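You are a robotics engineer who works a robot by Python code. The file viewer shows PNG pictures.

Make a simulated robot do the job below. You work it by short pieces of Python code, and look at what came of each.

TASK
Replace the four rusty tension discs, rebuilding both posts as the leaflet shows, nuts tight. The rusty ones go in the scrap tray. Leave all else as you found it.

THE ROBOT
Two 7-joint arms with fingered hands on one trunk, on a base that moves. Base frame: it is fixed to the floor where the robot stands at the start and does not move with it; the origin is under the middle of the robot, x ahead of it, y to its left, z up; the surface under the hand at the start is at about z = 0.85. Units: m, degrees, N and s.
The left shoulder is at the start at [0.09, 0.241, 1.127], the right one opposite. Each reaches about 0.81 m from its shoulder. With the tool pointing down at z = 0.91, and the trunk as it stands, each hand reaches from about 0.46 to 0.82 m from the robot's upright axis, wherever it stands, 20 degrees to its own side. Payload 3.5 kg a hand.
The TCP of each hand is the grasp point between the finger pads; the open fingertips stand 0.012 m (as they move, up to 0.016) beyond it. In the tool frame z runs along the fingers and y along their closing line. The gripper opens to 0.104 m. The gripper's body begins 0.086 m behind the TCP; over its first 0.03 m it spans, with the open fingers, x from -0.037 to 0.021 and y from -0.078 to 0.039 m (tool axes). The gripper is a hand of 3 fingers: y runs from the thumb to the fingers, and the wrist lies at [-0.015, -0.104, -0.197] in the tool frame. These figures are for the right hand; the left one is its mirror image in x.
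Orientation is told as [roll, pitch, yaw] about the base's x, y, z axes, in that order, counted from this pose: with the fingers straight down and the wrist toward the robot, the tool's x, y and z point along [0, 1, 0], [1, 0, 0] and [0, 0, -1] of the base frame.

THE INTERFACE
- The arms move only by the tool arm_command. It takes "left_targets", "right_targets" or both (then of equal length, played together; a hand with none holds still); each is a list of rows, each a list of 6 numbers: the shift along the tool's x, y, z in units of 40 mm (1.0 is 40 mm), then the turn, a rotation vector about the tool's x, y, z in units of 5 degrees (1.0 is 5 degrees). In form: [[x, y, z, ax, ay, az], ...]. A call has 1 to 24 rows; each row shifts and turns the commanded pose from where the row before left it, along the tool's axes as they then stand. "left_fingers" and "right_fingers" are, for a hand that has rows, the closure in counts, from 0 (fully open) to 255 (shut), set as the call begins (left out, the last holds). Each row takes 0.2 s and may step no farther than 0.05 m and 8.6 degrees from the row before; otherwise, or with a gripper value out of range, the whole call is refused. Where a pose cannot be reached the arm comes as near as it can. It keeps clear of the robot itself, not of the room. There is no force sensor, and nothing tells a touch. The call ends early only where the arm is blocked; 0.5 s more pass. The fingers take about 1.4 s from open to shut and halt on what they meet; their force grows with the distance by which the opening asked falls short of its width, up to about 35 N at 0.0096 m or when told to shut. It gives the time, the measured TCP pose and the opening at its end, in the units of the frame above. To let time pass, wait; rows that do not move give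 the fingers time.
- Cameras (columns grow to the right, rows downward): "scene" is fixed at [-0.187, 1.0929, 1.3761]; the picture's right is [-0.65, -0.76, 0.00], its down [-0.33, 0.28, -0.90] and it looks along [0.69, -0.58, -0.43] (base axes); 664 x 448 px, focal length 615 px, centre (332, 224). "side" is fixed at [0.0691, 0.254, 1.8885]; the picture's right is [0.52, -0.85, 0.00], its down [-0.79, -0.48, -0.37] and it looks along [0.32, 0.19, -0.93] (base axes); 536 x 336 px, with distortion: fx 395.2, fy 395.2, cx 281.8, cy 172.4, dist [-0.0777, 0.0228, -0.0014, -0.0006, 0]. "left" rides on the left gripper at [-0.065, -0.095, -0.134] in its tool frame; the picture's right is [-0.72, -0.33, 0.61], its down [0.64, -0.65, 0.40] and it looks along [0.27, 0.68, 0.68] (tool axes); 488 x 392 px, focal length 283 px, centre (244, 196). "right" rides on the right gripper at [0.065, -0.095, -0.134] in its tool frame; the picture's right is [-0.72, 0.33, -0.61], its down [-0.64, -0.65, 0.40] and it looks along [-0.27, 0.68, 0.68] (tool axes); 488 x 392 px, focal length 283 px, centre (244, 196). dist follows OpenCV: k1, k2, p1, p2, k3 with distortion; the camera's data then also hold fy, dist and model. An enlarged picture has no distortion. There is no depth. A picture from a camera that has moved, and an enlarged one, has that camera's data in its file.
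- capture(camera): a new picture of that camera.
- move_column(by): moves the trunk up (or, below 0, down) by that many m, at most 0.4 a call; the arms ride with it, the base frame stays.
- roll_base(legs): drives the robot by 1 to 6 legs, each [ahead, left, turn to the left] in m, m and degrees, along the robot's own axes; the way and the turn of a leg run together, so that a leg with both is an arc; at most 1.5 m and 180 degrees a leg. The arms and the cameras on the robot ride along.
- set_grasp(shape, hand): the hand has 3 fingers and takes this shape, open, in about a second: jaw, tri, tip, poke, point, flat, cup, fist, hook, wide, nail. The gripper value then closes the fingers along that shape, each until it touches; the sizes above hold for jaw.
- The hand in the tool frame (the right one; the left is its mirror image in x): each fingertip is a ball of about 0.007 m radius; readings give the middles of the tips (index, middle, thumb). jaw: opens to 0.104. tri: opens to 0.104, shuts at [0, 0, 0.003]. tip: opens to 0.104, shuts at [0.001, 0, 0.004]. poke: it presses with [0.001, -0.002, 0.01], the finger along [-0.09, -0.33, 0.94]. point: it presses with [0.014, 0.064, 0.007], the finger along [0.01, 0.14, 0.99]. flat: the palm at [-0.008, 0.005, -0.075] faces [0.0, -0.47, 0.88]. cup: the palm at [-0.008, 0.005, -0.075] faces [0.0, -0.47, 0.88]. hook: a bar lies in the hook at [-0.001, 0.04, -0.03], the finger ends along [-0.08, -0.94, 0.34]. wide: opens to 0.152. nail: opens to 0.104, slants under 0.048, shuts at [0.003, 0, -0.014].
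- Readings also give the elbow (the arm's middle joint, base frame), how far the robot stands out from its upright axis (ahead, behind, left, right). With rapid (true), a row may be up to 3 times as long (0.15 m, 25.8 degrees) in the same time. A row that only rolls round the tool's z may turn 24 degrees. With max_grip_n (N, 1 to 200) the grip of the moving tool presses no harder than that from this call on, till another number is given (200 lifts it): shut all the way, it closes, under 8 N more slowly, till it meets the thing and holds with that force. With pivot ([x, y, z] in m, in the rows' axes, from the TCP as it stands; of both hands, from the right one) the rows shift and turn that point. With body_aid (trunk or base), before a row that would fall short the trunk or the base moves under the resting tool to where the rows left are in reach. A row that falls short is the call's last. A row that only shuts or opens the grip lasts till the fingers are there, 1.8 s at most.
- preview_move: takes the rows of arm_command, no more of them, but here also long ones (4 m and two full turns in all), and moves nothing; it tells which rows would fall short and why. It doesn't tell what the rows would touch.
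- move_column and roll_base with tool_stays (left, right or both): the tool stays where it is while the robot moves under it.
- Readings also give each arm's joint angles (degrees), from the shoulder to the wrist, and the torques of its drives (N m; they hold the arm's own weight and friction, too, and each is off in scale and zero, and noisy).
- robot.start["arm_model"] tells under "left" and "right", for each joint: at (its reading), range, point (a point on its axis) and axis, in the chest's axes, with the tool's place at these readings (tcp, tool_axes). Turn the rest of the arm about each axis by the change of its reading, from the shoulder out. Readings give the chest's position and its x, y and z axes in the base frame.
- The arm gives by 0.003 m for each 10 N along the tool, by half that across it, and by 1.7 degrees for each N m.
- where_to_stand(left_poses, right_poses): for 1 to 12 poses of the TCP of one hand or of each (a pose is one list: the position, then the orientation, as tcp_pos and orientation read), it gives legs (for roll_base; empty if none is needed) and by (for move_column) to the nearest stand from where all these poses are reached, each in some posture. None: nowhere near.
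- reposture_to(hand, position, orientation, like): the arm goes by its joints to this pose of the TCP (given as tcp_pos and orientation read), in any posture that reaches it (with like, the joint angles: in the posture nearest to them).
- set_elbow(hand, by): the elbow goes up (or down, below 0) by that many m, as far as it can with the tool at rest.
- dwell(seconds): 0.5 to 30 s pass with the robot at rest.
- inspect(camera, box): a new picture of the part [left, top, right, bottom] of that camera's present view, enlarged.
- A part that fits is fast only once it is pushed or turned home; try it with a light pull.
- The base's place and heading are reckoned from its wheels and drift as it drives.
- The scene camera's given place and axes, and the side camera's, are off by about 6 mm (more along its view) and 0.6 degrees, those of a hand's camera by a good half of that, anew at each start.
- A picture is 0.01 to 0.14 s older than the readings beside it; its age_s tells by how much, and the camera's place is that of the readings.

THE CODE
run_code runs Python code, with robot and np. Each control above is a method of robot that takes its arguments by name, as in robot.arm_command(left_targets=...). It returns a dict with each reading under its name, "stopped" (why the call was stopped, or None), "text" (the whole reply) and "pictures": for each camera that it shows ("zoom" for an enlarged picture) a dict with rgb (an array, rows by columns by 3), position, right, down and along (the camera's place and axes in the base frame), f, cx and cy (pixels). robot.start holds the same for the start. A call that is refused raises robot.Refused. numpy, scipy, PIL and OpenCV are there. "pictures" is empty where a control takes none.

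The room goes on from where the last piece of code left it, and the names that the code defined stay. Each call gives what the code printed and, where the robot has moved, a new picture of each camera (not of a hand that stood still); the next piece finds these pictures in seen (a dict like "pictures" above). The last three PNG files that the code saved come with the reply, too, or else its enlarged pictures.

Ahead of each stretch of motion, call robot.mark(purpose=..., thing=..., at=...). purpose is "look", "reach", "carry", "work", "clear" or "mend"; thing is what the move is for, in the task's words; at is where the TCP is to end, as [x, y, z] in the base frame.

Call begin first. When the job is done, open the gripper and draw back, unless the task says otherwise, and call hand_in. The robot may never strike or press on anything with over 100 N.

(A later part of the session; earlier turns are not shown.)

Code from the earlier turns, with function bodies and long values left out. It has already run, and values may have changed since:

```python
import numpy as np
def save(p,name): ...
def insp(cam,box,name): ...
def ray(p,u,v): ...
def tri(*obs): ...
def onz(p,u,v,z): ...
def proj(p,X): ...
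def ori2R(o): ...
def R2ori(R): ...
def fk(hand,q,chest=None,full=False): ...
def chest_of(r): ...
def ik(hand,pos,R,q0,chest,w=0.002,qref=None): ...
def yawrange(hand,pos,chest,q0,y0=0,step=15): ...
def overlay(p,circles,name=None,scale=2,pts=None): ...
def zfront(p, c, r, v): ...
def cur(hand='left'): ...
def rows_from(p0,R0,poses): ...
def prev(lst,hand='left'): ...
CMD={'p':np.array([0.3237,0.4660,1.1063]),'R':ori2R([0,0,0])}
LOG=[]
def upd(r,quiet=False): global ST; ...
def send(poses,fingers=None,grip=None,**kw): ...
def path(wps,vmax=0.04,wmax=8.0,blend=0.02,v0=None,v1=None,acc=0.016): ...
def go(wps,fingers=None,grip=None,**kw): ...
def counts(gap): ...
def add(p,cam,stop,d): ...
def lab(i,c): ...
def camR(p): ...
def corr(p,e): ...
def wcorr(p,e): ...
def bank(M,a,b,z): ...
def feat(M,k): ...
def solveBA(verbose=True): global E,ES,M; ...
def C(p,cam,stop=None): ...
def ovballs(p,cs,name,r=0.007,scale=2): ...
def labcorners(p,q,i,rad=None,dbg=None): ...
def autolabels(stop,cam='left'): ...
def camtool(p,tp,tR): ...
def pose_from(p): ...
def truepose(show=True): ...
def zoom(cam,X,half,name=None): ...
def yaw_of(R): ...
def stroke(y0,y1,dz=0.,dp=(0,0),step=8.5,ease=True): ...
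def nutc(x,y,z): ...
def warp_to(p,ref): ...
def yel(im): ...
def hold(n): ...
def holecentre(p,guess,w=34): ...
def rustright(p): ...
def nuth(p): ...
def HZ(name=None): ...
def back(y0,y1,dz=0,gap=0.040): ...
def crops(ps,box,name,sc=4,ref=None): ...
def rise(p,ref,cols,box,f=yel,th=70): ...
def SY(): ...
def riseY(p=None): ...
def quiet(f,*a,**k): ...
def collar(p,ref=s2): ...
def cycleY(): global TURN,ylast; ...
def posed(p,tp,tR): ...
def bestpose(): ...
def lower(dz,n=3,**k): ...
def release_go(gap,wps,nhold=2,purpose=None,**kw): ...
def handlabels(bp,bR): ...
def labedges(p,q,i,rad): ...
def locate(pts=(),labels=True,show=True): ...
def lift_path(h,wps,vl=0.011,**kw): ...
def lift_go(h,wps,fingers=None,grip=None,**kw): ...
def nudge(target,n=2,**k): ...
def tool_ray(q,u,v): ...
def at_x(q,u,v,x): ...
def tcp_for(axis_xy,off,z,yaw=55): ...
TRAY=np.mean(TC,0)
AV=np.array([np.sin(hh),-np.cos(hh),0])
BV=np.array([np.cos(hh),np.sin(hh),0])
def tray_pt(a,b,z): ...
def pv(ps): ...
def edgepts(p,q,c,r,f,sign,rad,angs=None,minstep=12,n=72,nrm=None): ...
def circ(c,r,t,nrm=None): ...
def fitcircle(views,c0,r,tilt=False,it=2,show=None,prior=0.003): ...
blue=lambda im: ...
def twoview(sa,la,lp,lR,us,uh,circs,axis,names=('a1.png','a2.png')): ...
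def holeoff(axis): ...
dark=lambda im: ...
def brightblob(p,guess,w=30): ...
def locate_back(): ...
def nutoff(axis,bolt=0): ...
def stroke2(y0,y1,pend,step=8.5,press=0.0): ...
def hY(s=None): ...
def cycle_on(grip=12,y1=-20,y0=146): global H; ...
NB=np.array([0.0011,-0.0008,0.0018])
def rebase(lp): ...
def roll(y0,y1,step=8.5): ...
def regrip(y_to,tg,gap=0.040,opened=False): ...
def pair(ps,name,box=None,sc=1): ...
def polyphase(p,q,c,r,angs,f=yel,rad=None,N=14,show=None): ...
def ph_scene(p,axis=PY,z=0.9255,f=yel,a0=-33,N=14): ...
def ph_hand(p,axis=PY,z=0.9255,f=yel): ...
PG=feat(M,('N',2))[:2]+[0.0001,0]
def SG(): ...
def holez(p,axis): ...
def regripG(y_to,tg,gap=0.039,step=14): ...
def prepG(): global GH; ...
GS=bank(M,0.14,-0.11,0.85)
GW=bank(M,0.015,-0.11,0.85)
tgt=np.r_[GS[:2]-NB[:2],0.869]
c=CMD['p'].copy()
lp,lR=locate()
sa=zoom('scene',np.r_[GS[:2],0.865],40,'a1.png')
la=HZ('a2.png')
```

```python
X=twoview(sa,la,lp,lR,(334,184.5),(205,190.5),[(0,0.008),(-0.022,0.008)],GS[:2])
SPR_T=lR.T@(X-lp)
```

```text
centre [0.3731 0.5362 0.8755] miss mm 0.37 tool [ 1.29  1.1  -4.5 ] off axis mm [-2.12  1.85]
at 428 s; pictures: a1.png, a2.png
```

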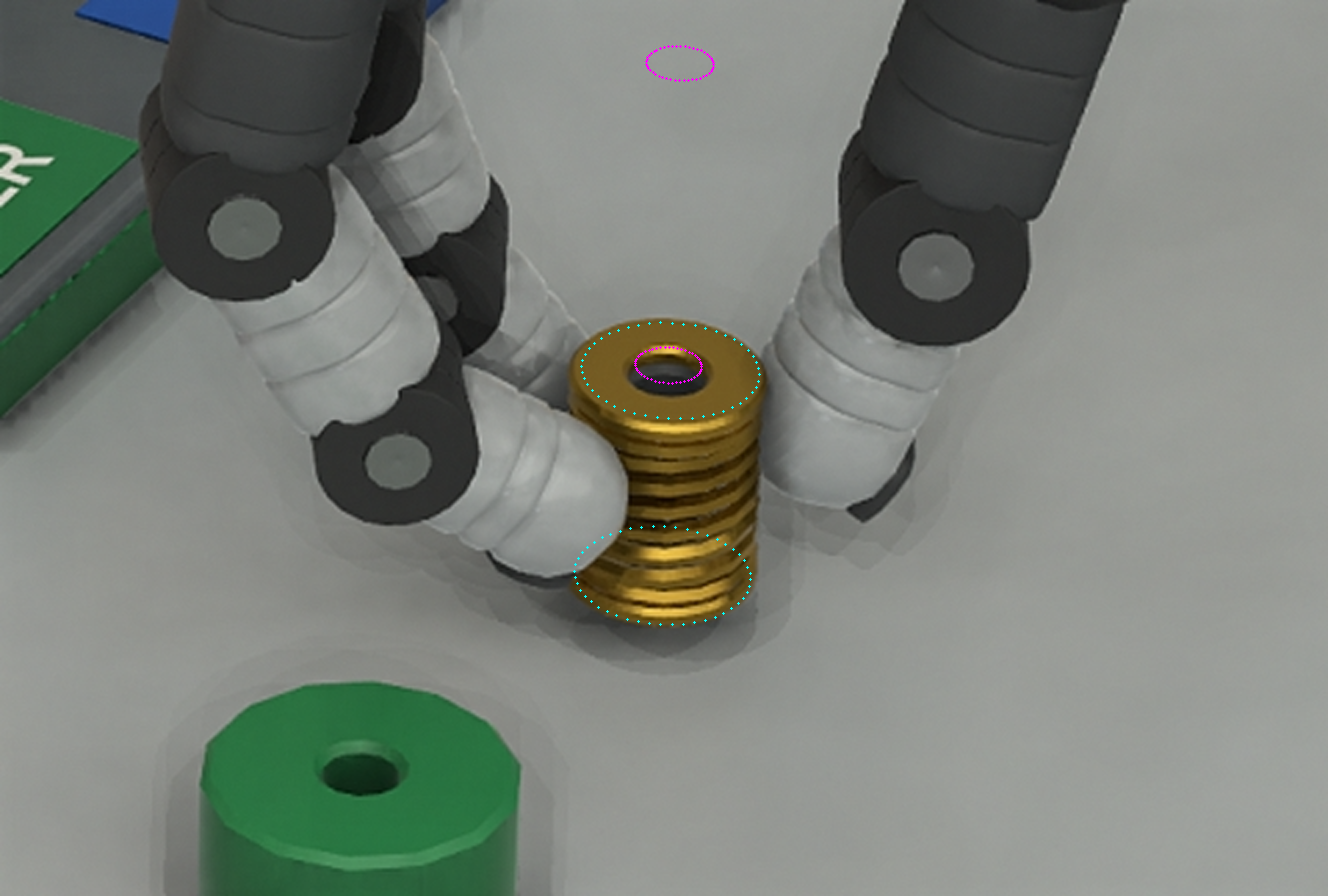

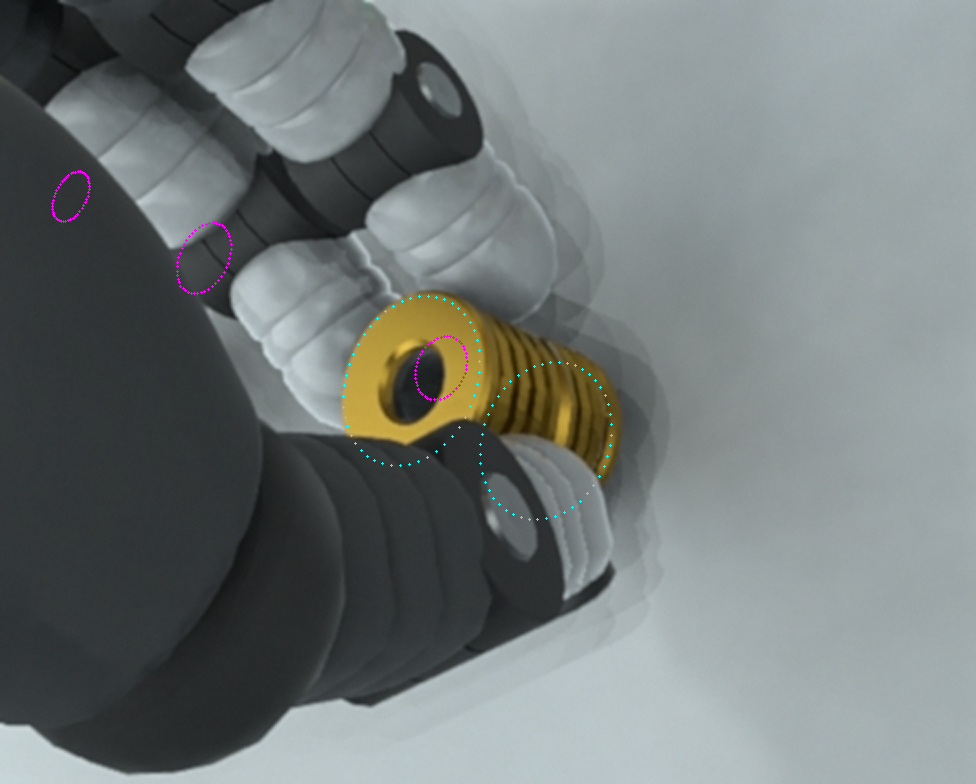

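```python
robot.mark(purpose='carry',thing='spring of the green post',at=[float(x) for x in CMD['p']+[0,0,-0.0034]])
lower(0.0034,n=2)
lp,lR=locate()
top=lp+lR@SPR_T;print('spring top',top)
if top[2]<0.8729:
    robot.mark(purpose='clear',thing='spring of the green post',at=[float(x) for x in CMD['p']])
    send(hold(2),fingers=counts(0.036))
    lp,lR=locate()
sa=zoom('scene',np.r_[GS[:2],0.865],40,'a1.png');la=HZ('a2.png')
for i in range(41,49):print(i,LOG[i]['t'],np.round(LOG[i]['cp'],4),LOG[i]['gap'],np.round(LOG[i]['loc'][0],4) if 'loc' in LOG[i] else None)
```

```text
#161 t 429.1 stopped None | cmd [0.3741 0.5352 0.8656] [ 0.  0. 55.] meas [0.3745 0.5336 0.8668] [-0.1, -0.1, 55.3] err mm [ 0.4 -1.6  1.2]
   gap 0.0124 tips [[-0.008, 0.0123, 0.0039], [0.009, 0.013, 0.0037], [0.0001, -0.0135, 0.0023]] q [19.4, 116.1, -41.0, 127.4, 46.5, -53.3, 110.4] tq [3.63, 7.75, 5.68, -1.94, -0.34, -0.1, -0.1]
   located [0.3755 0.5336 0.8673] [-0.06 -0.07 55.23] sd mm [0.09 0.1  0.15] edges 10 rms 0.33 loc-cmd mm [ 1.41 -1.64  1.71]
spring top [0.375  0.5352 0.8718]
#162 t 430.7 stopped None | cmd [0.3741 0.5352 0.8656] [ 0.  0. 55.] meas [0.3746 0.5338 0.8664] [-0.1, -0.1, 55.3] err mm [ 0.5 -1.4  0.8]
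   gap 0.034 tips [[-0.0092, 0.0256, 0.0041], [0.0086, 0.0247, 0.0039], [-0.0005, -0.0256, 0.0034]] q [19.4, 116.1, -41.1, 127.4, 46.5, -53.3, 110.4] tq [4.67, 8.6, 5.57, -1.68, -0.5, -0.17, -0.04]
   located [0.3756 0.5337 0.867 ] [-0.07 -0.07 55.23] sd mm [0.09 0.1  0.15] edges 10 rms 0.33 loc-cmd mm [ 1.55 -1.48  1.36]
41 118.6 [0.432  0.7029 0.918 ] 0.0 [0.4323 0.7022 0.919 ]
42 119.5 [0.432  0.7029 0.918 ] 0.0934 None
43 121.4 [0.4322 0.7035 0.904 ] 0.0347 [0.4334 0.7036 0.9063]
44 123.1 [0.4293 0.7046 0.8752] 0.0341 [0.4309 0.7041 0.8765]
45 124.7 [0.4293 0.7046 0.8752] 0.017 None
46 125.9 [0.4293 0.7046 0.9002] 0.017 [0.4305 0.704  0.902 ]
47 128.8 [0.311  0.711  0.8465] 0.017 [0.3114 0.71   0.8474]
48 129.7 [0.311  0.711  0.8439] 0.017 [0.3119 0.7105 0.8455]
at 431 s; pictures: scene, left, side, a1.png, a2.png
```

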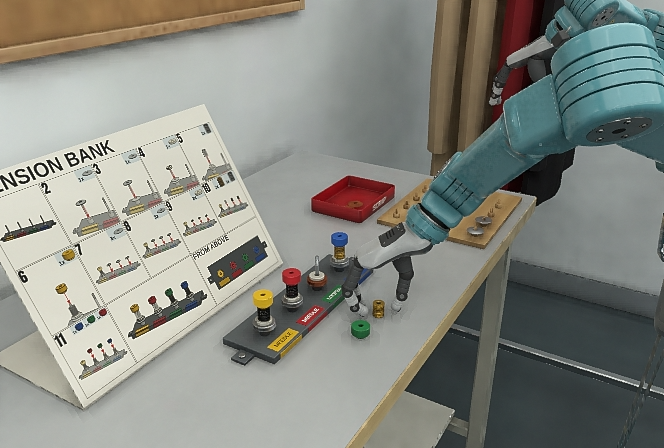

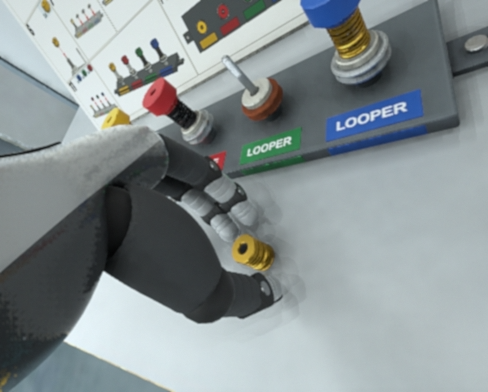

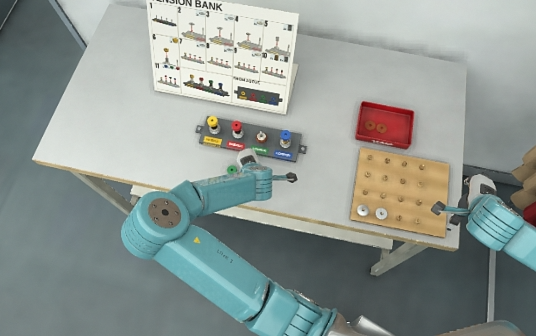

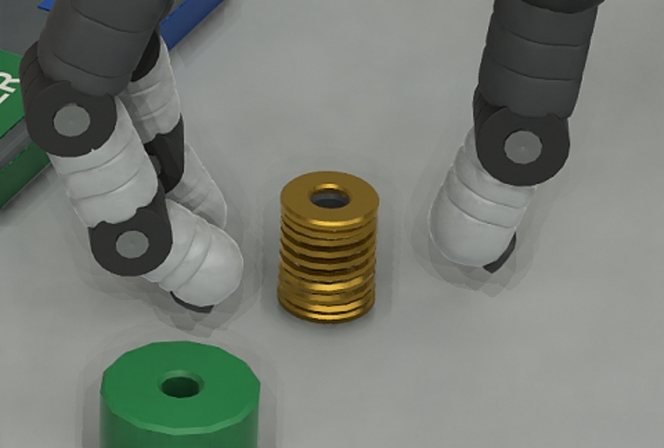

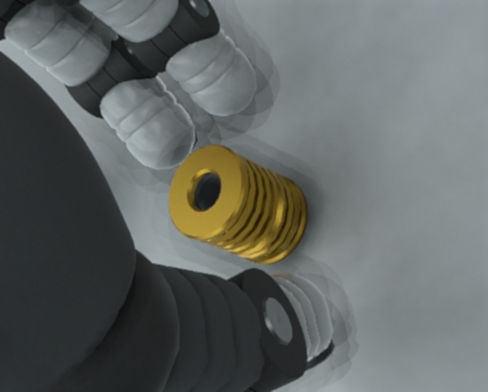

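```python
X=twoview(sa,la,lp,lR,(329,195),(203.5,190),[(0,0.008),(-0.022,0.008)],GS[:2],names=('b1.png','b2.png'));GS_true=X[:2].copy()
wt=tcp_for(PG,(-0.0025,-0.0003),0.8765)
robot.mark(purpose='reach',thing='white washer of the green post',at=[float(x) for x in wt])
c=CMD['p'].copy();hv=np.r_[wt[:2]-NB[:2],0.948]
lift_go(0.024,[(np.r_[c[:2]+(hv[:2]-c[:2])*0.25,0.952],55,0.035),(hv,55)],vmax=0.034)
upd(robot.set_grasp(shape='nail',hand='left'))
ps=path([(np.r_[hv[:2],0.885],55)],vmax=0.012,v0=0.003,v1=0.003)
send(ps,fingers=counts(0.034))
lp,lR=locate()
print('axis in tool mm',np.round(lR.T@(np.r_[PG,0.8865]-lp)*1000,2))
sa=zoom('scene',np.r_[PG,0.905],50,'a1.png');la=HZ('a2.png')
```

```text
centre [0.3751 0.5353 0.8719] miss mm 0.35 tool [ 1.31  1.07 -4.94] off axis mm [-0.03  0.94]
rows 10
#163 t 433.2 stopped None | cmd [0.4762 0.5731 0.948 ] [ 0.  0. 55.] meas [0.4763 0.5722 0.9502] [0.0, -0.1, 55.3] err mm [ 0.1 -0.9  2.2]
   gap 0.0339 tips [[-0.0092, 0.0256, 0.0041], [0.0086, 0.0247, 0.0039], [-0.0005, -0.0256, 0.0034]] q [-0.6, 119.9, -9.6, 103.7, 73.7, -52.9, 86.5] tq [6.86, 8.36, 6.87, -3.95, -0.62, 0.21, -0.01]
#164 t 434.1 stopped None | cmd [0.4762 0.5731 0.948 ] [ 0.  0. 55.] meas [0.4764 0.5723 0.95  ] [-0.1, -0.2, 55.3] err mm [ 0.2 -0.8  2. ]
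   gap 0.0959 tips [[0.0, 0.0568, 0.0032], [0.0088, -0.004, -0.0425], [-0.0004, -0.0591, 0.0017]] q [-0.6, 119.9, -9.6, 103.7, 73.6, -52.8, 86.6] tq [7.96, 8.76, 6.48, -3.69, -0.5, 0.11, -0.1]
#165 t 435.9 stopped None | cmd [0.4762 0.5731 0.885 ] [ 0.  0. 55.] meas [0.4761 0.5722 0.8864] [-0.1, -0.2, 55.3] err mm [-0.1 -0.9  1.4]
   gap 0.0345 tips [[-0.0021, 0.0226, -0.0138], [0.0089, -0.0034, -0.0481], [-0.0016, -0.0267, -0.0151]] q [-11.9, 115.8, -6.3, 103.2, 63.3, -49.5, 95.6] tq [8.68, 7.92, 6.2, -2.88, -0.52, -0.05, -0.01]
   located [0.4777 0.5715 0.8857] [-0.05 -0.13 55.19] sd mm [0.08 0.07 0.18] edges 6 rms 0.34 loc-cmd mm [ 1.53 -1.61  0.7 ]
axis in tool mm [-1.68  0.11 -0.8 ]
at 436 s; pictures: scene, left, side, b2.png, a1.png, a2.png
```

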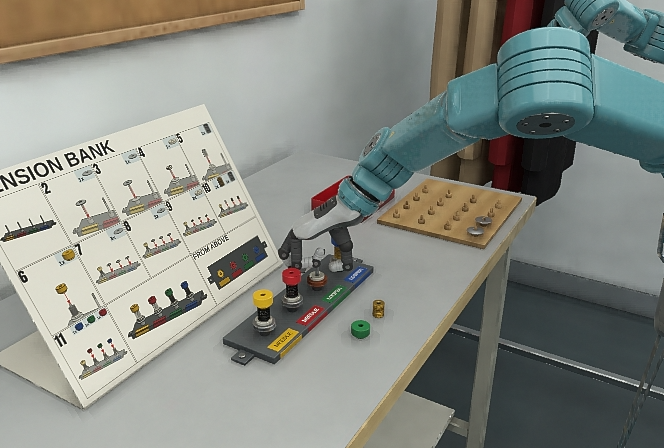

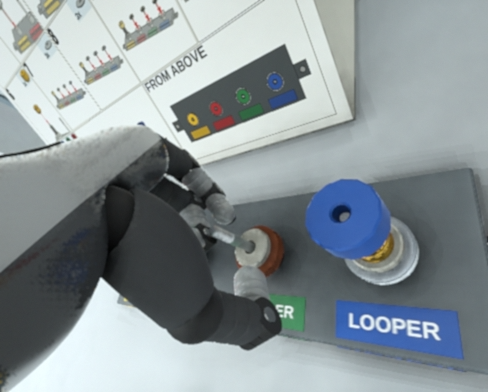

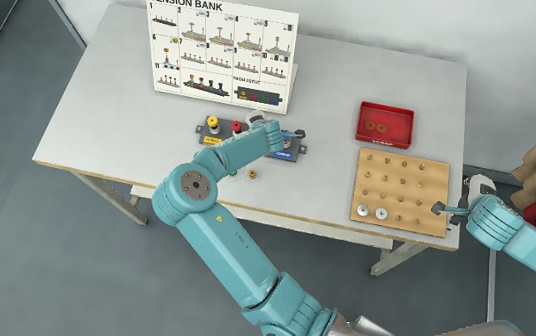

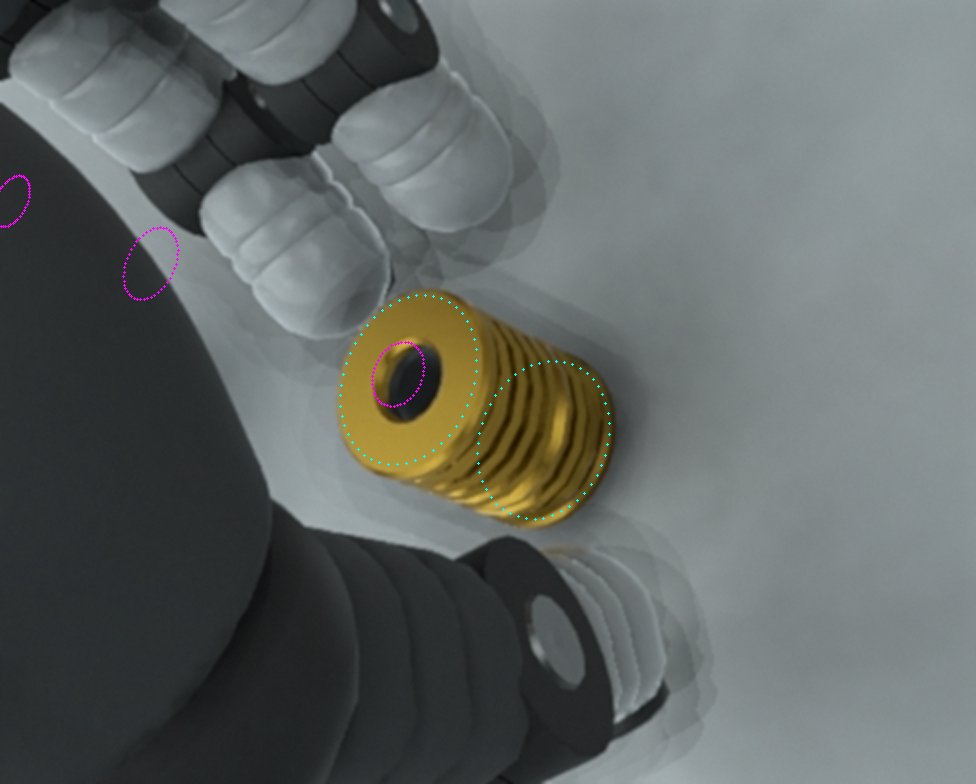

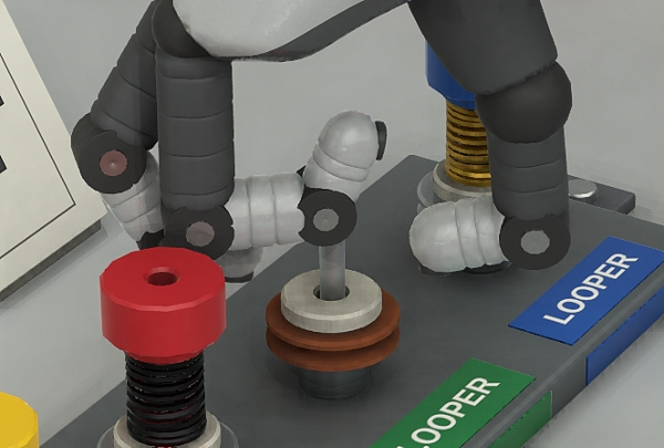

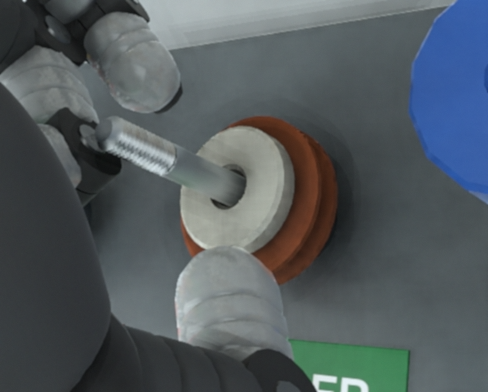

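```python
d=wt-lp;d[2]-=0.0001;print(d)
send([(CMD['p']+d*u,CMD['R']) for u in (0.5,0.85,1)])
lp,lR=locate()
print('axis in tool mm',np.round(lR.T@(np.r_[PG,0.8865]-lp)*1000,2))
sa=zoom('scene',np.r_[PG,0.905],50,'a1.png');la=HZ('a2.png')
```

```text
[-0.0004  0.0008 -0.0093]
#166 t 436.7 stopped None | cmd [0.4757 0.5739 0.8757] [ 0.  0. 55.] meas [0.4768 0.5724 0.8778] [-0.1, -0.2, 55.3] err mm [ 1.1 -1.5  2.1]
   gap 0.0345 tips [[-0.0017, 0.024, -0.0146], [0.0089, -0.0034, -0.0481], [-0.0027, -0.0241, -0.0143]] q [-13.7, 115.2, -5.3, 102.9, 62.0, -49.2, 96.5] tq [8.21, 7.6, 5.95, -2.95, -0.54, 0.04, -0.05]
   located [0.4778 0.5715 0.8775] [-0.1  -0.1  55.17] sd mm [0.04 0.06 0.17] edges 7 rms 0.27 loc-cmd mm [ 2.08 -2.42  1.78]
axis in tool mm [-1.6   0.06 -9.02]
at 437 s; pictures: scene, left, side, a1.png, a2.png
```

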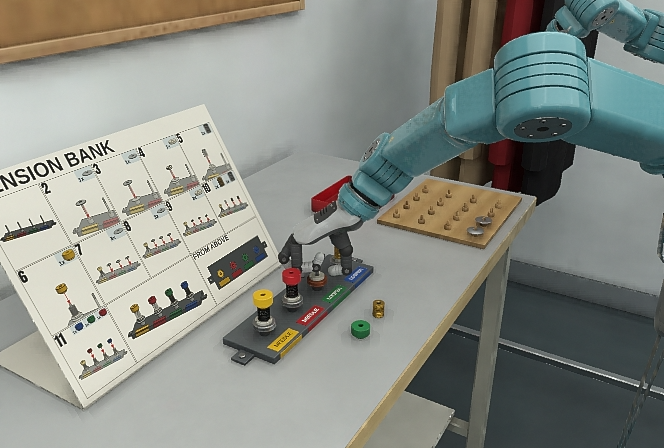

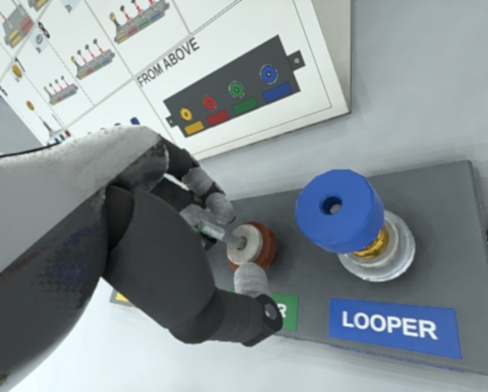

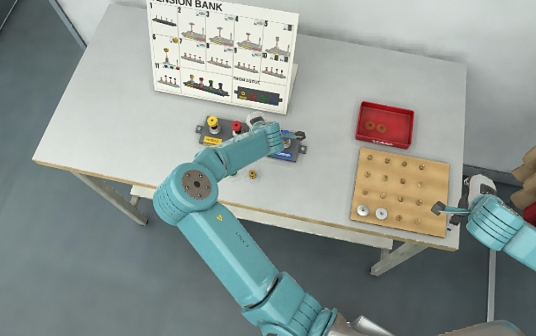

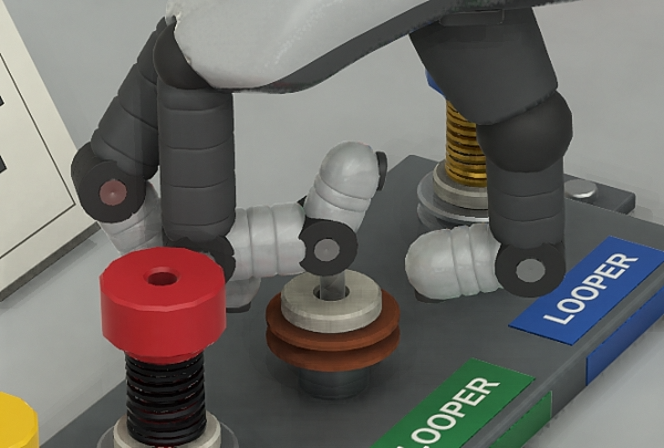

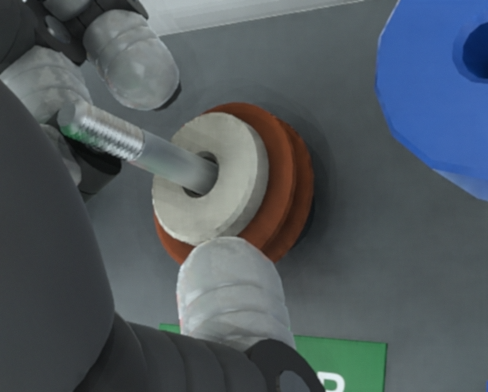

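```python
d=wt-lp;print(d)
send([(CMD['p']+d*u,CMD['R']) for u in (1,1,1,1,1)],fingers=255,grip=5)
lp,lR=locate()
print('axis in tool mm',np.round(lR.T@(np.r_[PG,0.8865]-lp)*1000,2))
sa=zoom('scene',np.r_[PG,0.905],50,'a1.png');la=HZ('a2.png')
```

```text
[-0.0005  0.0008 -0.001 ]
#167 t 438.2 stopped None | cmd [0.4752 0.5747 0.8747] [ 0.  0. 55.] meas [0.4768 0.5728 0.8782] [-0.1, -0.2, 55.3] err mm [ 1.6 -1.9  3.5]
   gap 0.0176 tips [[-0.0031, 0.0155, -0.0141], [0.0084, -0.0042, -0.0494], [-0.003, -0.0175, -0.0153]] q [-13.7, 115.1, -5.5, 102.8, 61.8, -49.1, 96.5] tq [8.06, 7.33, 5.9, -1.94, -0.2, 0.17, -0.15]
   located [0.4771 0.5726 0.8766] [-0.08 -0.09 55.18] sd mm [0.04 0.06 0.17] edges 8 rms 0.34 loc-cmd mm [ 1.95 -2.1   1.83]
axis in tool mm [-2.8  -0.48 -9.95]
at 438 s; pictures: scene, left, side, a1.png, a2.png
```

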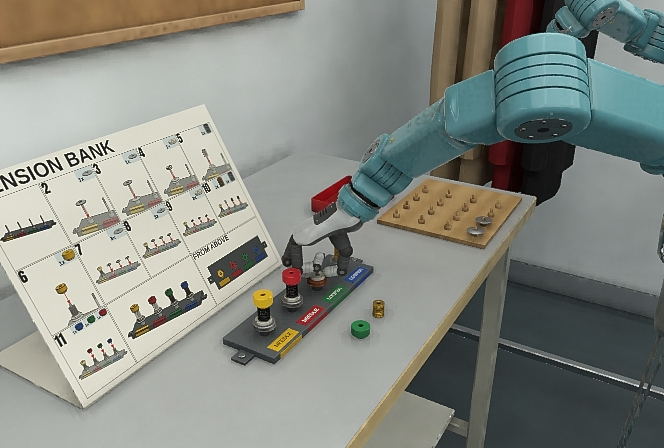

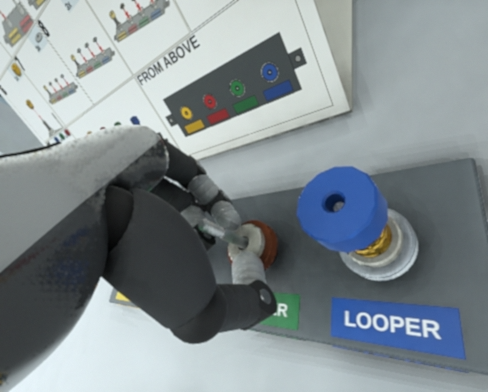

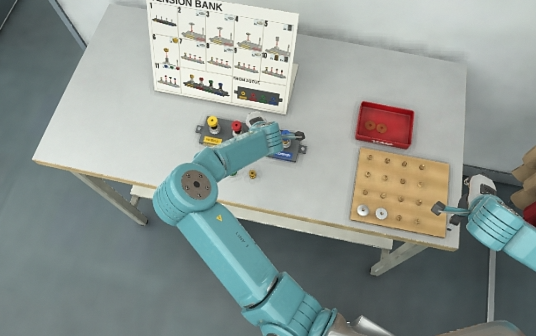

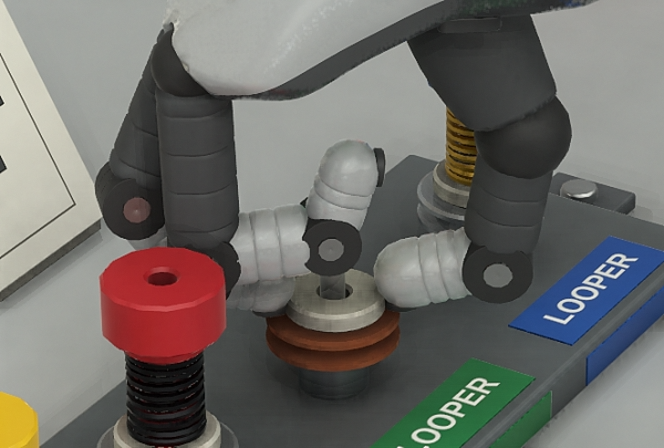

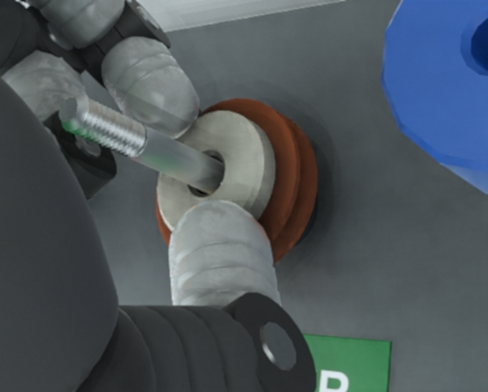

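```python
wt2=tcp_for(GW[:2],(-0.0025,-0.0003),0.8465);tgt=np.r_[wt2[:2]-NB[:2],0.8465]
robot.mark(purpose='carry',thing='white washer of the green post',at=[float(x) for x in tgt])
c=CMD['p'].copy()
send([(c+np.r_[np.array([0.0008,-0.0008])*min(1,z/0.008),z],CMD['R']) for z in (0.002,0.008,0.016,0.024)])
lp,lR=locate()
print('axis in tool mm',np.round(lR.T@(np.r_[PG,lp[2]]-lp)*1000,2))
sa=zoom('scene',np.r_[PG,0.915],50,'a1.png');la=HZ('a2.png')
```

```text
#168 t 439.6 stopped None | cmd [0.476  0.5739 0.8987] [ 0.  0. 55.] meas [0.4768 0.5722 0.9007] [-0.1, -0.2, 55.3] err mm [ 0.8 -1.7  2. ]
   gap 0.0166 tips [[-0.0033, 0.0156, -0.0126], [0.0084, -0.0028, -0.0569], [-0.0012, -0.0181, -0.0144]] q [-8.6, 116.3, -7.4, 103.4, 65.6, -50.5, 93.1] tq [8.54, 8.65, 5.88, -2.63, -0.42, -0.03, -0.13]
   located [0.4775 0.5721 0.9002] [-0.07 -0.14 55.19] sd mm [0.08 0.08 0.2 ] edges 7 rms 0.41 loc-cmd mm [ 1.53 -1.79  1.51]
axis in tool mm [-2.2  -0.31  0.  ]
at 440 s; pictures: scene, left, side, a1.png, a2.png
```

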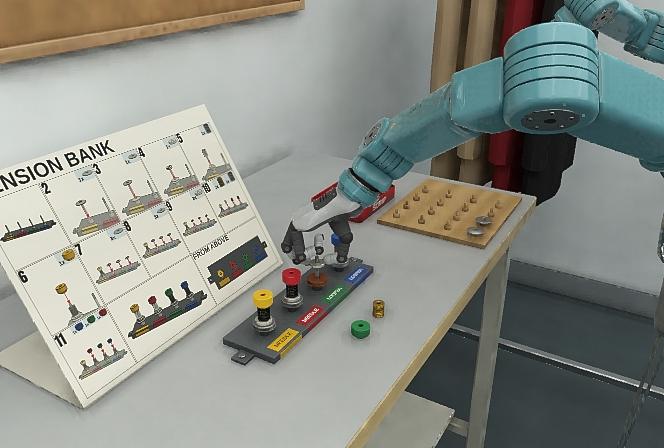

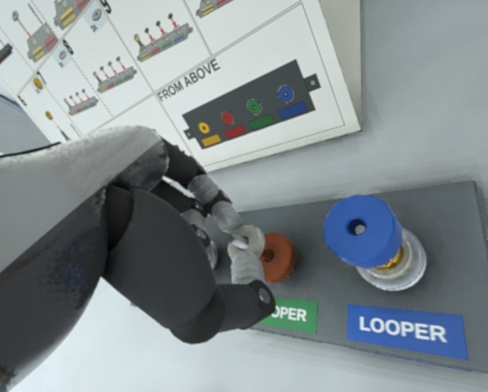

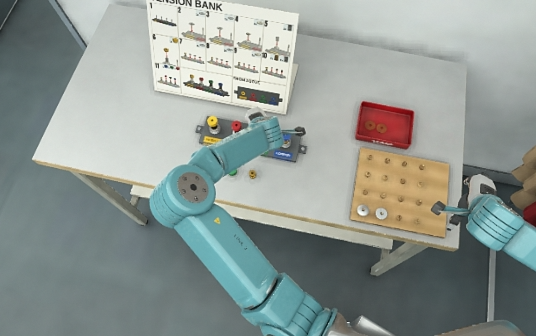

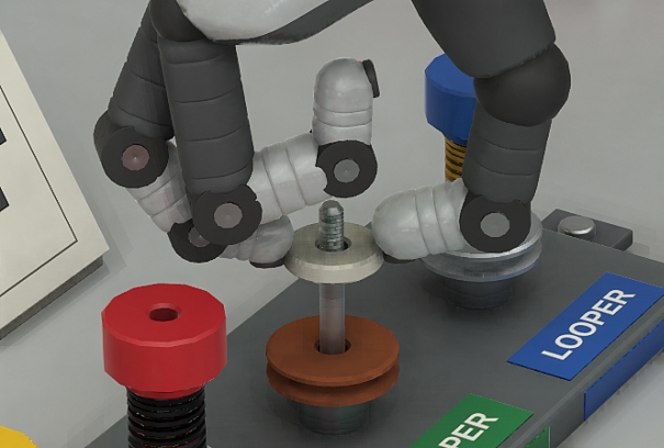

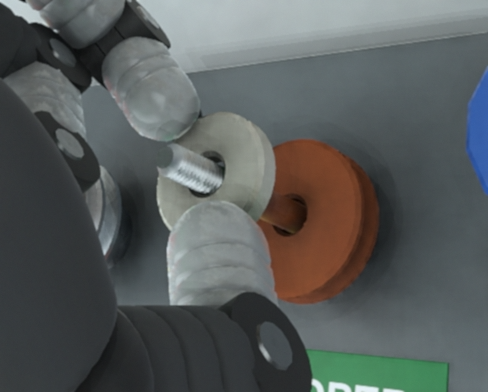

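```python
c=CMD['p'].copy()
lift_go(0.032,[(np.r_[c[:2]+(tgt[:2]-c[:2])*0.12,0.948],55,0.015),(np.r_[c[:2]+(tgt[:2]-c[:2])*0.66,0.946],55,0.03),(np.r_[tgt[:2],0.895],55,0.03),(tgt,55)],vmax=0.03)
lp,lR=locate()
sa=zoom('scene',np.r_[GW[:2],0.86],40,'a1.png');la=HZ('a2.png')
```

```text
rows 14
#169 t 442.8 stopped None | cmd [0.3306 0.6548 0.8465] [ 0.  0. 55.] meas [0.3289 0.653  0.8482] [-0.1, -0.2, 55.3] err mm [-1.7 -1.8  1.7]
   gap 0.0167 tips [[-0.0033, 0.0156, -0.0126], [0.0084, -0.0028, -0.0569], [-0.0012, -0.0181, -0.0144]] q [33.5, 117.3, -65.6, 109.4, 49.0, -31.6, 94.1] tq [3.26, 9.55, 5.67, -2.51, -0.36, 0.04, -0.03]
   located [0.3299 0.653  0.8474] [-0.04 -0.06 55.22] sd mm [0.09 0.1  0.15] edges 9 rms 0.51 loc-cmd mm [-0.77 -1.75  0.88]
at 443 s; pictures: scene, left, side, a1.png, a2.png
```

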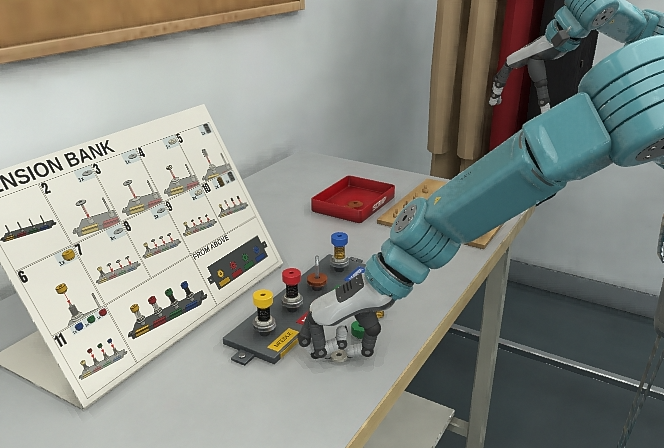

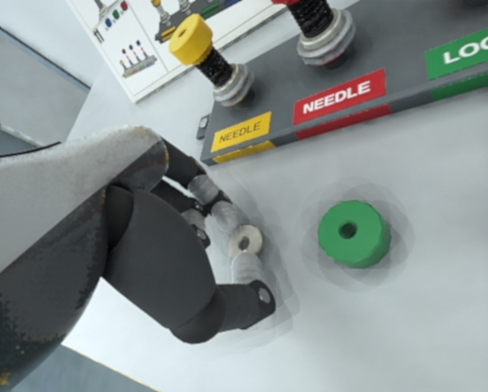

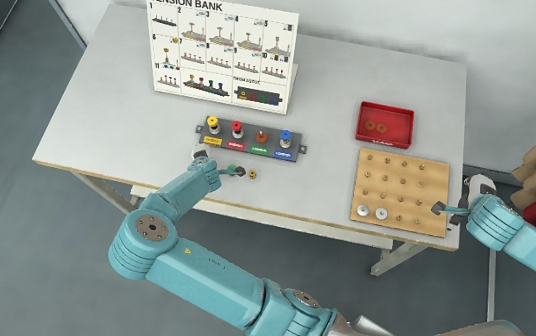

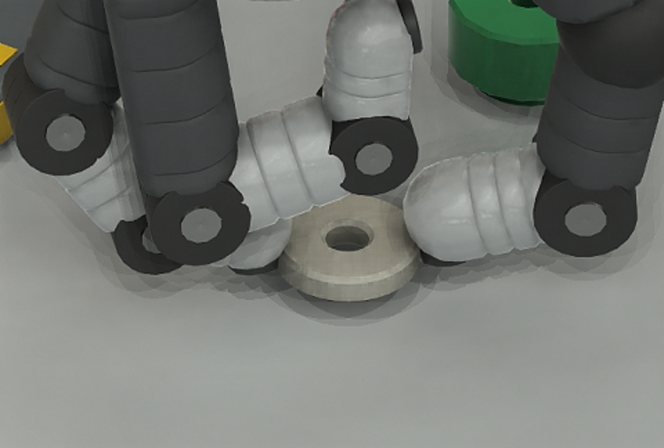

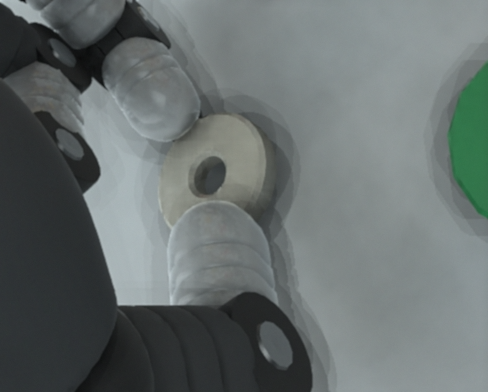

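```python
robot.mark(purpose='carry',thing='white washer of the green post',at=[float(x) for x in CMD['p']+[0,0,-0.0028]])
lower(0.0028,n=2)
lp,lR=locate()
if lp[2]<0.8459:
    robot.mark(purpose='clear',thing='white washer of the green post',at=[float(x) for x in CMD['p']])
    send(hold(2),fingers=counts(0.034))
    lp,lR=locate()
sa=zoom('scene',np.r_[GW[:2],0.86],40,'a1.png');la=HZ('a2.png')
for i in range(49,62):print(i,LOG[i]['t'],np.round(LOG[i]['cp'],4),round(yaw_of(LOG[i]['cR']),1),LOG[i]['gap'],np.round(LOG[i]['loc'][0],4) if 'loc' in LOG[i] else None,LOG[i]['q'])
```

```text
#170 t 443.4 stopped None | cmd [0.3306 0.6548 0.8437] [ 0.  0. 55.] meas [0.3294 0.6531 0.8459] [-0.1, -0.1, 55.3] err mm [-1.2 -1.7  2.2]
   gap 0.0167 tips [[-0.0033, 0.0156, -0.0126], [0.0084, -0.0028, -0.0569], [-0.0012, -0.0181, -0.0144]] q [33.6, 116.9, -65.8, 109.3, 48.5, -31.7, 94.5] tq [3.04, 9.04, 5.96, -2.54, -0.37, 0.09, -0.01]
   located [0.3301 0.6527 0.8449] [-0.    0.02 55.23] sd mm [0.1  0.1  0.16] edges 9 rms 0.48 loc-cmd mm [-0.51 -2.08  1.17]
#171 t 444.9 stopped None | cmd [0.3306 0.6548 0.8437] [ 0.  0. 55.] meas [0.3294 0.6531 0.8461] [-0.1, -0.2, 55.3] err mm [-1.2 -1.7  2.4]
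   gap 0.0344 tips [[-0.002, 0.0233, -0.0139], [0.0091, -0.0041, -0.0478], [-0.0012, -0.0246, -0.0145]] q [33.6, 116.9, -65.8, 109.3, 48.5, -31.7, 94.5] tq [2.62, 9.38, 5.97, -2.58, -0.32, 0.1, -0.08]
   located [0.3301 0.6527 0.845 ] [-0.02 -0.03 55.24] sd mm [0.1  0.1  0.15] edges 9 rms 0.52 loc-cmd mm [-0.49 -2.06  1.29]
49 130.9 [0.311  0.711  0.8439] 55.0 0.0336 None [-15.7  48.3  56.9  97.   38.3 -78.2  24. ]
50 132.9 [0.415 0.704 0.945] 55.0 0.0336 None [ -4.3  74.3  38.6  86.3  48.9 -81.5  38.6]
51 133.8 [0.415 0.704 0.945] 55.0 0.0926 None [ -4.4  74.2  38.8  86.4  48.8 -81.5  38.6]
52 138.2 [0.4313 0.7037 0.8824] 55.0 0.0446 [0.4334 0.7028 0.8852] [ -5.5  75.3  26.6  83.3  49.4 -69.7  45.3]
53 140.2 [0.4309 0.7037 0.8817] 55.0 0.026 [0.4324 0.7029 0.8847] [ -5.7  75.   27.   83.4  49.2 -69.9  45.2]
54 141.4 [0.4309 0.7037 0.9087] 55.0 0.026 [0.4315 0.7029 0.9105] [ -5.4  75.9  30.5  84.1  50.1 -73.5  43.5]
55 145.5 [0.6914 0.3245 0.893 ] 12.0 0.026 None [-56.2 146.3  40.   72.1  87.6 -36.8  57.5]
56 146.6 [0.6914 0.3245 0.868 ] 12.0 0.026 None [-58.7 147.1  39.1  71.6  85.1 -34.4  60.5]
57 147.9 [0.6914 0.3245 0.868 ] 12.0 0.0408 None [-58.7 147.   39.1  71.6  85.1 -34.4  60.5]
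58 152.1 [0.431  0.7038 0.876 ] 55.0 0.0412 [0.4327 0.7031 0.8778] [ -3.   73.6  24.8  83.   47.6 -70.   44.2]
59 153.3 [0.4309 0.7038 0.8772] 55.0 0.0281 [0.4327 0.7031 0.8788] [ -3.   73.7  24.9  83.   47.7 -70.1  44.2]
60 154.5 [0.4309 0.7038 0.9092] 55.0 0.0273 [0.433  0.7019 0.9114] [ -2.6  75.4  28.4  84.   49.1 -74.4  42.8]
61 159.0 [0.7011 0.2908 0.868 ] 8.0 0.0259 None [-66.5 147.   53.7  67.6  80.1 -40.7  54.9]
at 445 s; pictures: scene, left, side, a1.png, a2.png
```

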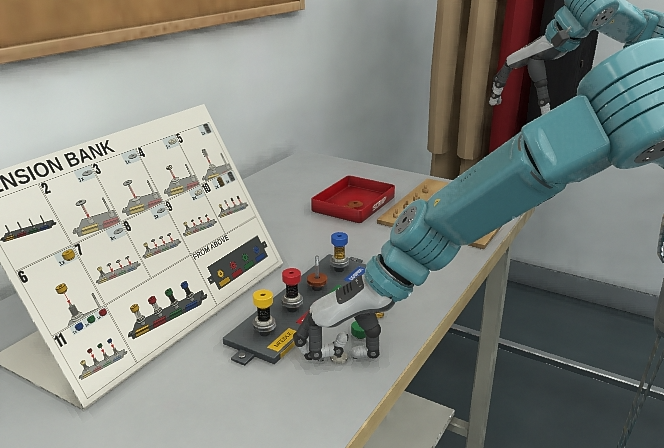

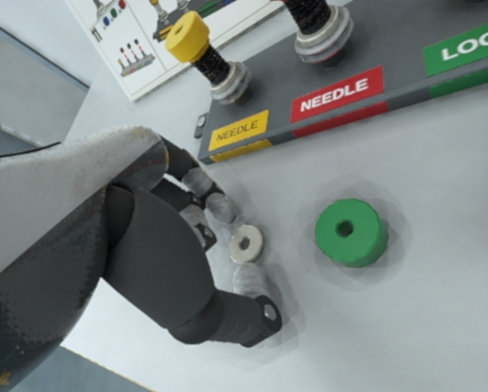

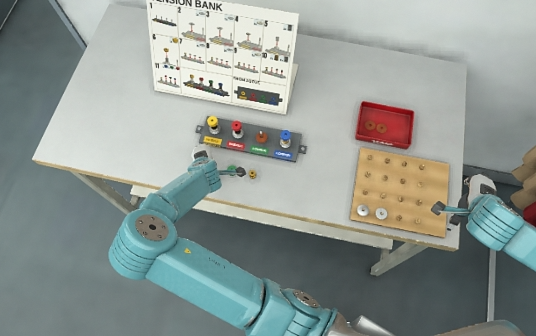

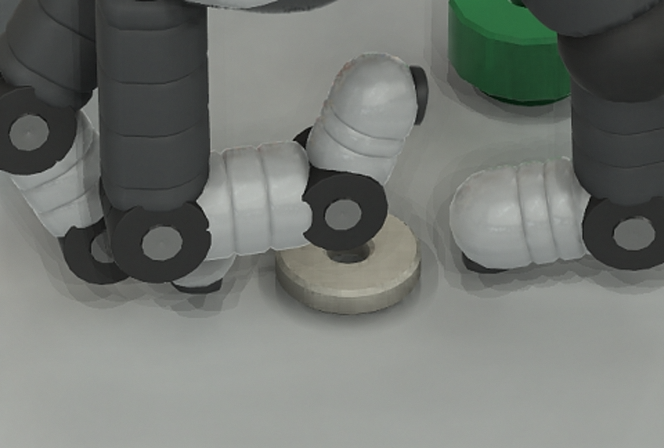

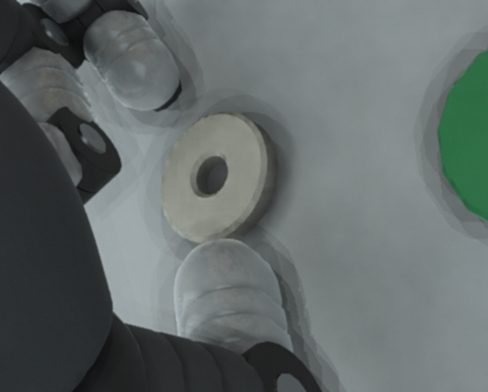

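```python
X=twoview(sa,la,lp,lR,(349.5,250),(209,176),[(0,0.011)],GW[:2],names=('b1.png','b2.png'));GW_true=X[:2].copy()
dt=np.r_[PG,0.8847]
robot.mark(purpose='reach',thing='upper rusty disc of the green post',at=[float(x) for x in dt])
c=CMD['p'].copy();NBG=np.array([0.0016,-0.0018,0.0018]);hv=np.r_[dt[:2]-NBG[:2],0.955]
lift_go(0.02,[(np.r_[c[:2]+(hv[:2]-c[:2])*0.2,0.953],55,0.04),(hv,55)],vmax=0.036)
upd(robot.set_grasp(shape='tri',hand='left'))
ps=path([(dt-NBG,55)],vmax=0.013,v0=0.003,v1=0.002)
send(ps,fingers=counts(0.044))
lp,lR=locate()
print('axis in tool mm',np.round(lR.T@(np.r_[PG,0.8813]-lp)*1000,2))
sa=zoom('scene',np.r_[PG,0.895],50,'a1.png');la=HZ('a2.png')
```

```text
centre [0.3322 0.6502 0.8544] miss mm 0.01 tool [-3.1  -0.86 -9.42] off axis mm [-1.41 -2.06]
rows 12
#172 t 447.7 stopped None | cmd [0.4775 0.5724 0.955 ] [ 0.  0. 55.] meas [0.4781 0.5716 0.9564] [0.0, -0.1, 55.4] err mm [ 0.6 -0.8  1.4]
   gap 0.0344 tips [[-0.002, 0.0233, -0.0139], [0.0091, -0.004, -0.0468], [-0.0012, -0.0246, -0.0145]] q [-0.4, 120.3, -9.0, 103.4, 74.7, -53.5, 85.7] tq [7.9, 8.22, 6.18, -3.36, -0.58, 0.18, -0.02]
#173 t 448.6 stopped None | cmd [0.4775 0.5724 0.955 ] [ 0.  0. 55.] meas [0.478  0.5715 0.9566] [-0.1, -0.1, 55.3] err mm [ 0.5 -0.9  1.6]
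   gap 0.0996 tips [[-0.0084, 0.0553, 0.0043], [0.0089, 0.0541, 0.0045], [-0.0005, -0.0598, 0.002]] q [-0.3, 120.2, -9.1, 103.4, 74.6, -53.4, 85.7] tq [8.18, 8.48, 6.17, -3.79, -0.52, 0.11, -0.08]
#174 t 450.6 stopped None | cmd [0.4775 0.5724 0.8829] [ 0.  0. 55.] meas [0.4774 0.5711 0.8843] [-0.1, -0.2, 55.3] err mm [-0.1 -1.3  1.4]
   gap 0.0432 tips [[-0.0091, 0.0291, 0.0044], [0.0093, 0.0296, 0.0048], [0.0, -0.0293, 0.0031]] q [-12.1, 115.9, -6.1, 103.2, 63.2, -49.5, 95.8] tq [8.05, 7.77, 6.34, -3.25, -0.43, -0.01, -0.09]
   located [0.4784 0.571  0.884 ] [-0.15 -0.07 55.17] sd mm [0.05 0.05 0.15] edges 8 rms 0.28 loc-cmd mm [ 0.82 -1.44  1.14]
axis in tool mm [-0.83  0.15  2.75]
at 451 s; pictures: scene, left, side, b2.png, a1.png, a2.png
```

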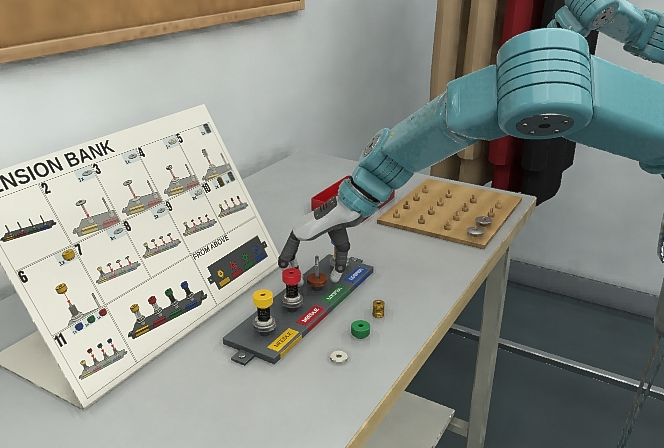

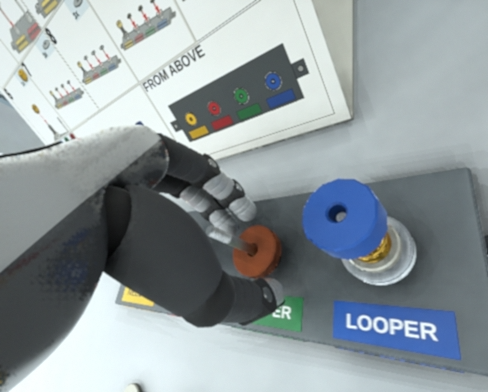

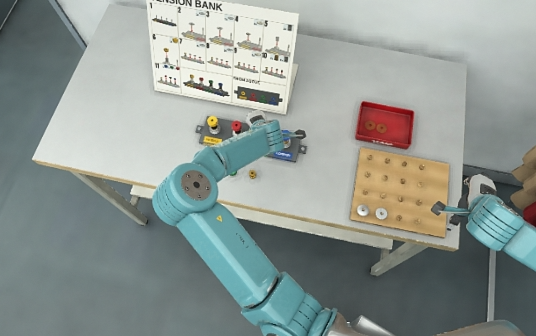

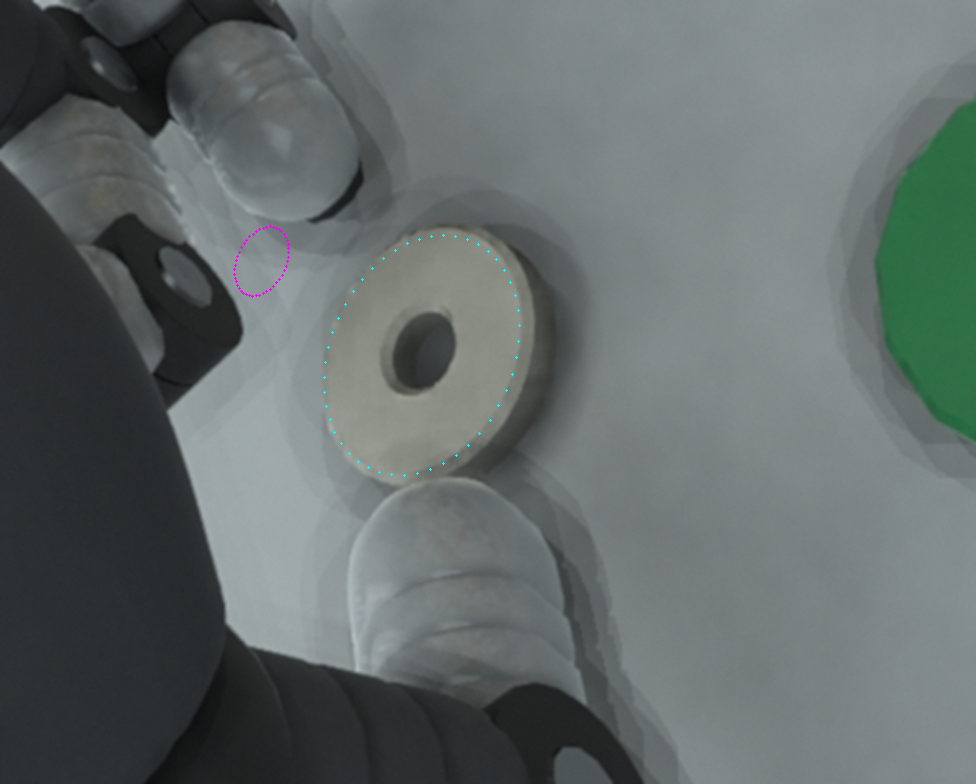

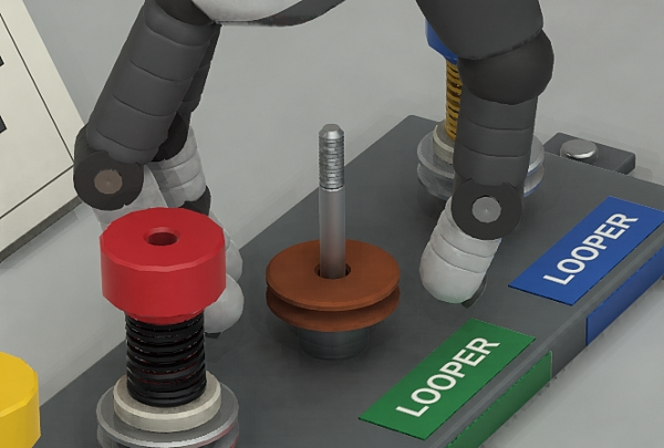

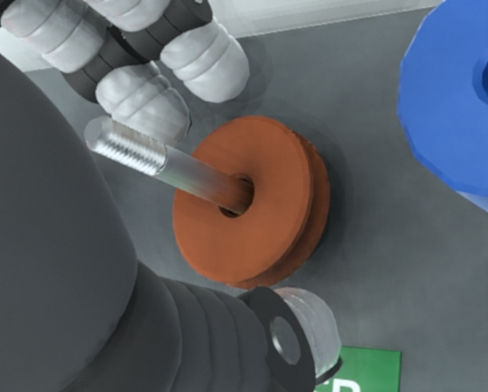

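```python
d=np.array([0.0003,0,0.0005])
send([(CMD['p']+d*u,CMD['R']) for u in (1,1,1,1)],fingers=counts(0.025),grip=6)
lp,lR=locate()
print('axis in tool mm',np.round(lR.T@(np.r_[PG,0.8813]-lp)*1000,2))
TR3=tray_pt(0.027,-0.008,0.868);print(TR3,tray_pt(-0.043,-0.006,0.868),tray_pt(-0.008,-0.008,0.868),AV,BV)
sa=zoom('scene',np.r_[PG,0.895],50,'a1.png');la=HZ('a2.png')
zoom('side',TRAY,45,'a3.png');
```

```text
#175 t 452.1 stopped None | cmd [0.4778 0.5724 0.8834] [ 0.  0. 55.] meas [0.4774 0.5711 0.8843] [-0.1, -0.2, 55.3] err mm [-0.4 -1.3  0.9]
   gap 0.0263 tips [[-0.0095, 0.0202, 0.0033], [0.0087, 0.0196, 0.0048], [-0.0001, -0.0226, 0.0026]] q [-12.0, 115.9, -6.1, 103.2, 63.2, -49.5, 95.7] tq [7.8, 7.99, 6.18, -2.95, -0.5, -0.03, 0.01]
   located [0.4783 0.5709 0.8841] [-0.15 -0.06 55.18] sd mm [0.05 0.05 0.15] edges 9 rms 0.35 loc-cmd mm [ 0.5  -1.49  0.7 ]
axis in tool mm [-0.82  0.2   2.81]
[0.7128 0.2578 0.868 ] [0.6914 0.3245 0.868 ] [0.7011 0.2908 0.868 ] [ 0.3325 -0.9431  0.    ] [0.9431 0.3325 0.    ]
at 452 s; pictures: scene, left, side, a1.png, a2.png, a3.png
```

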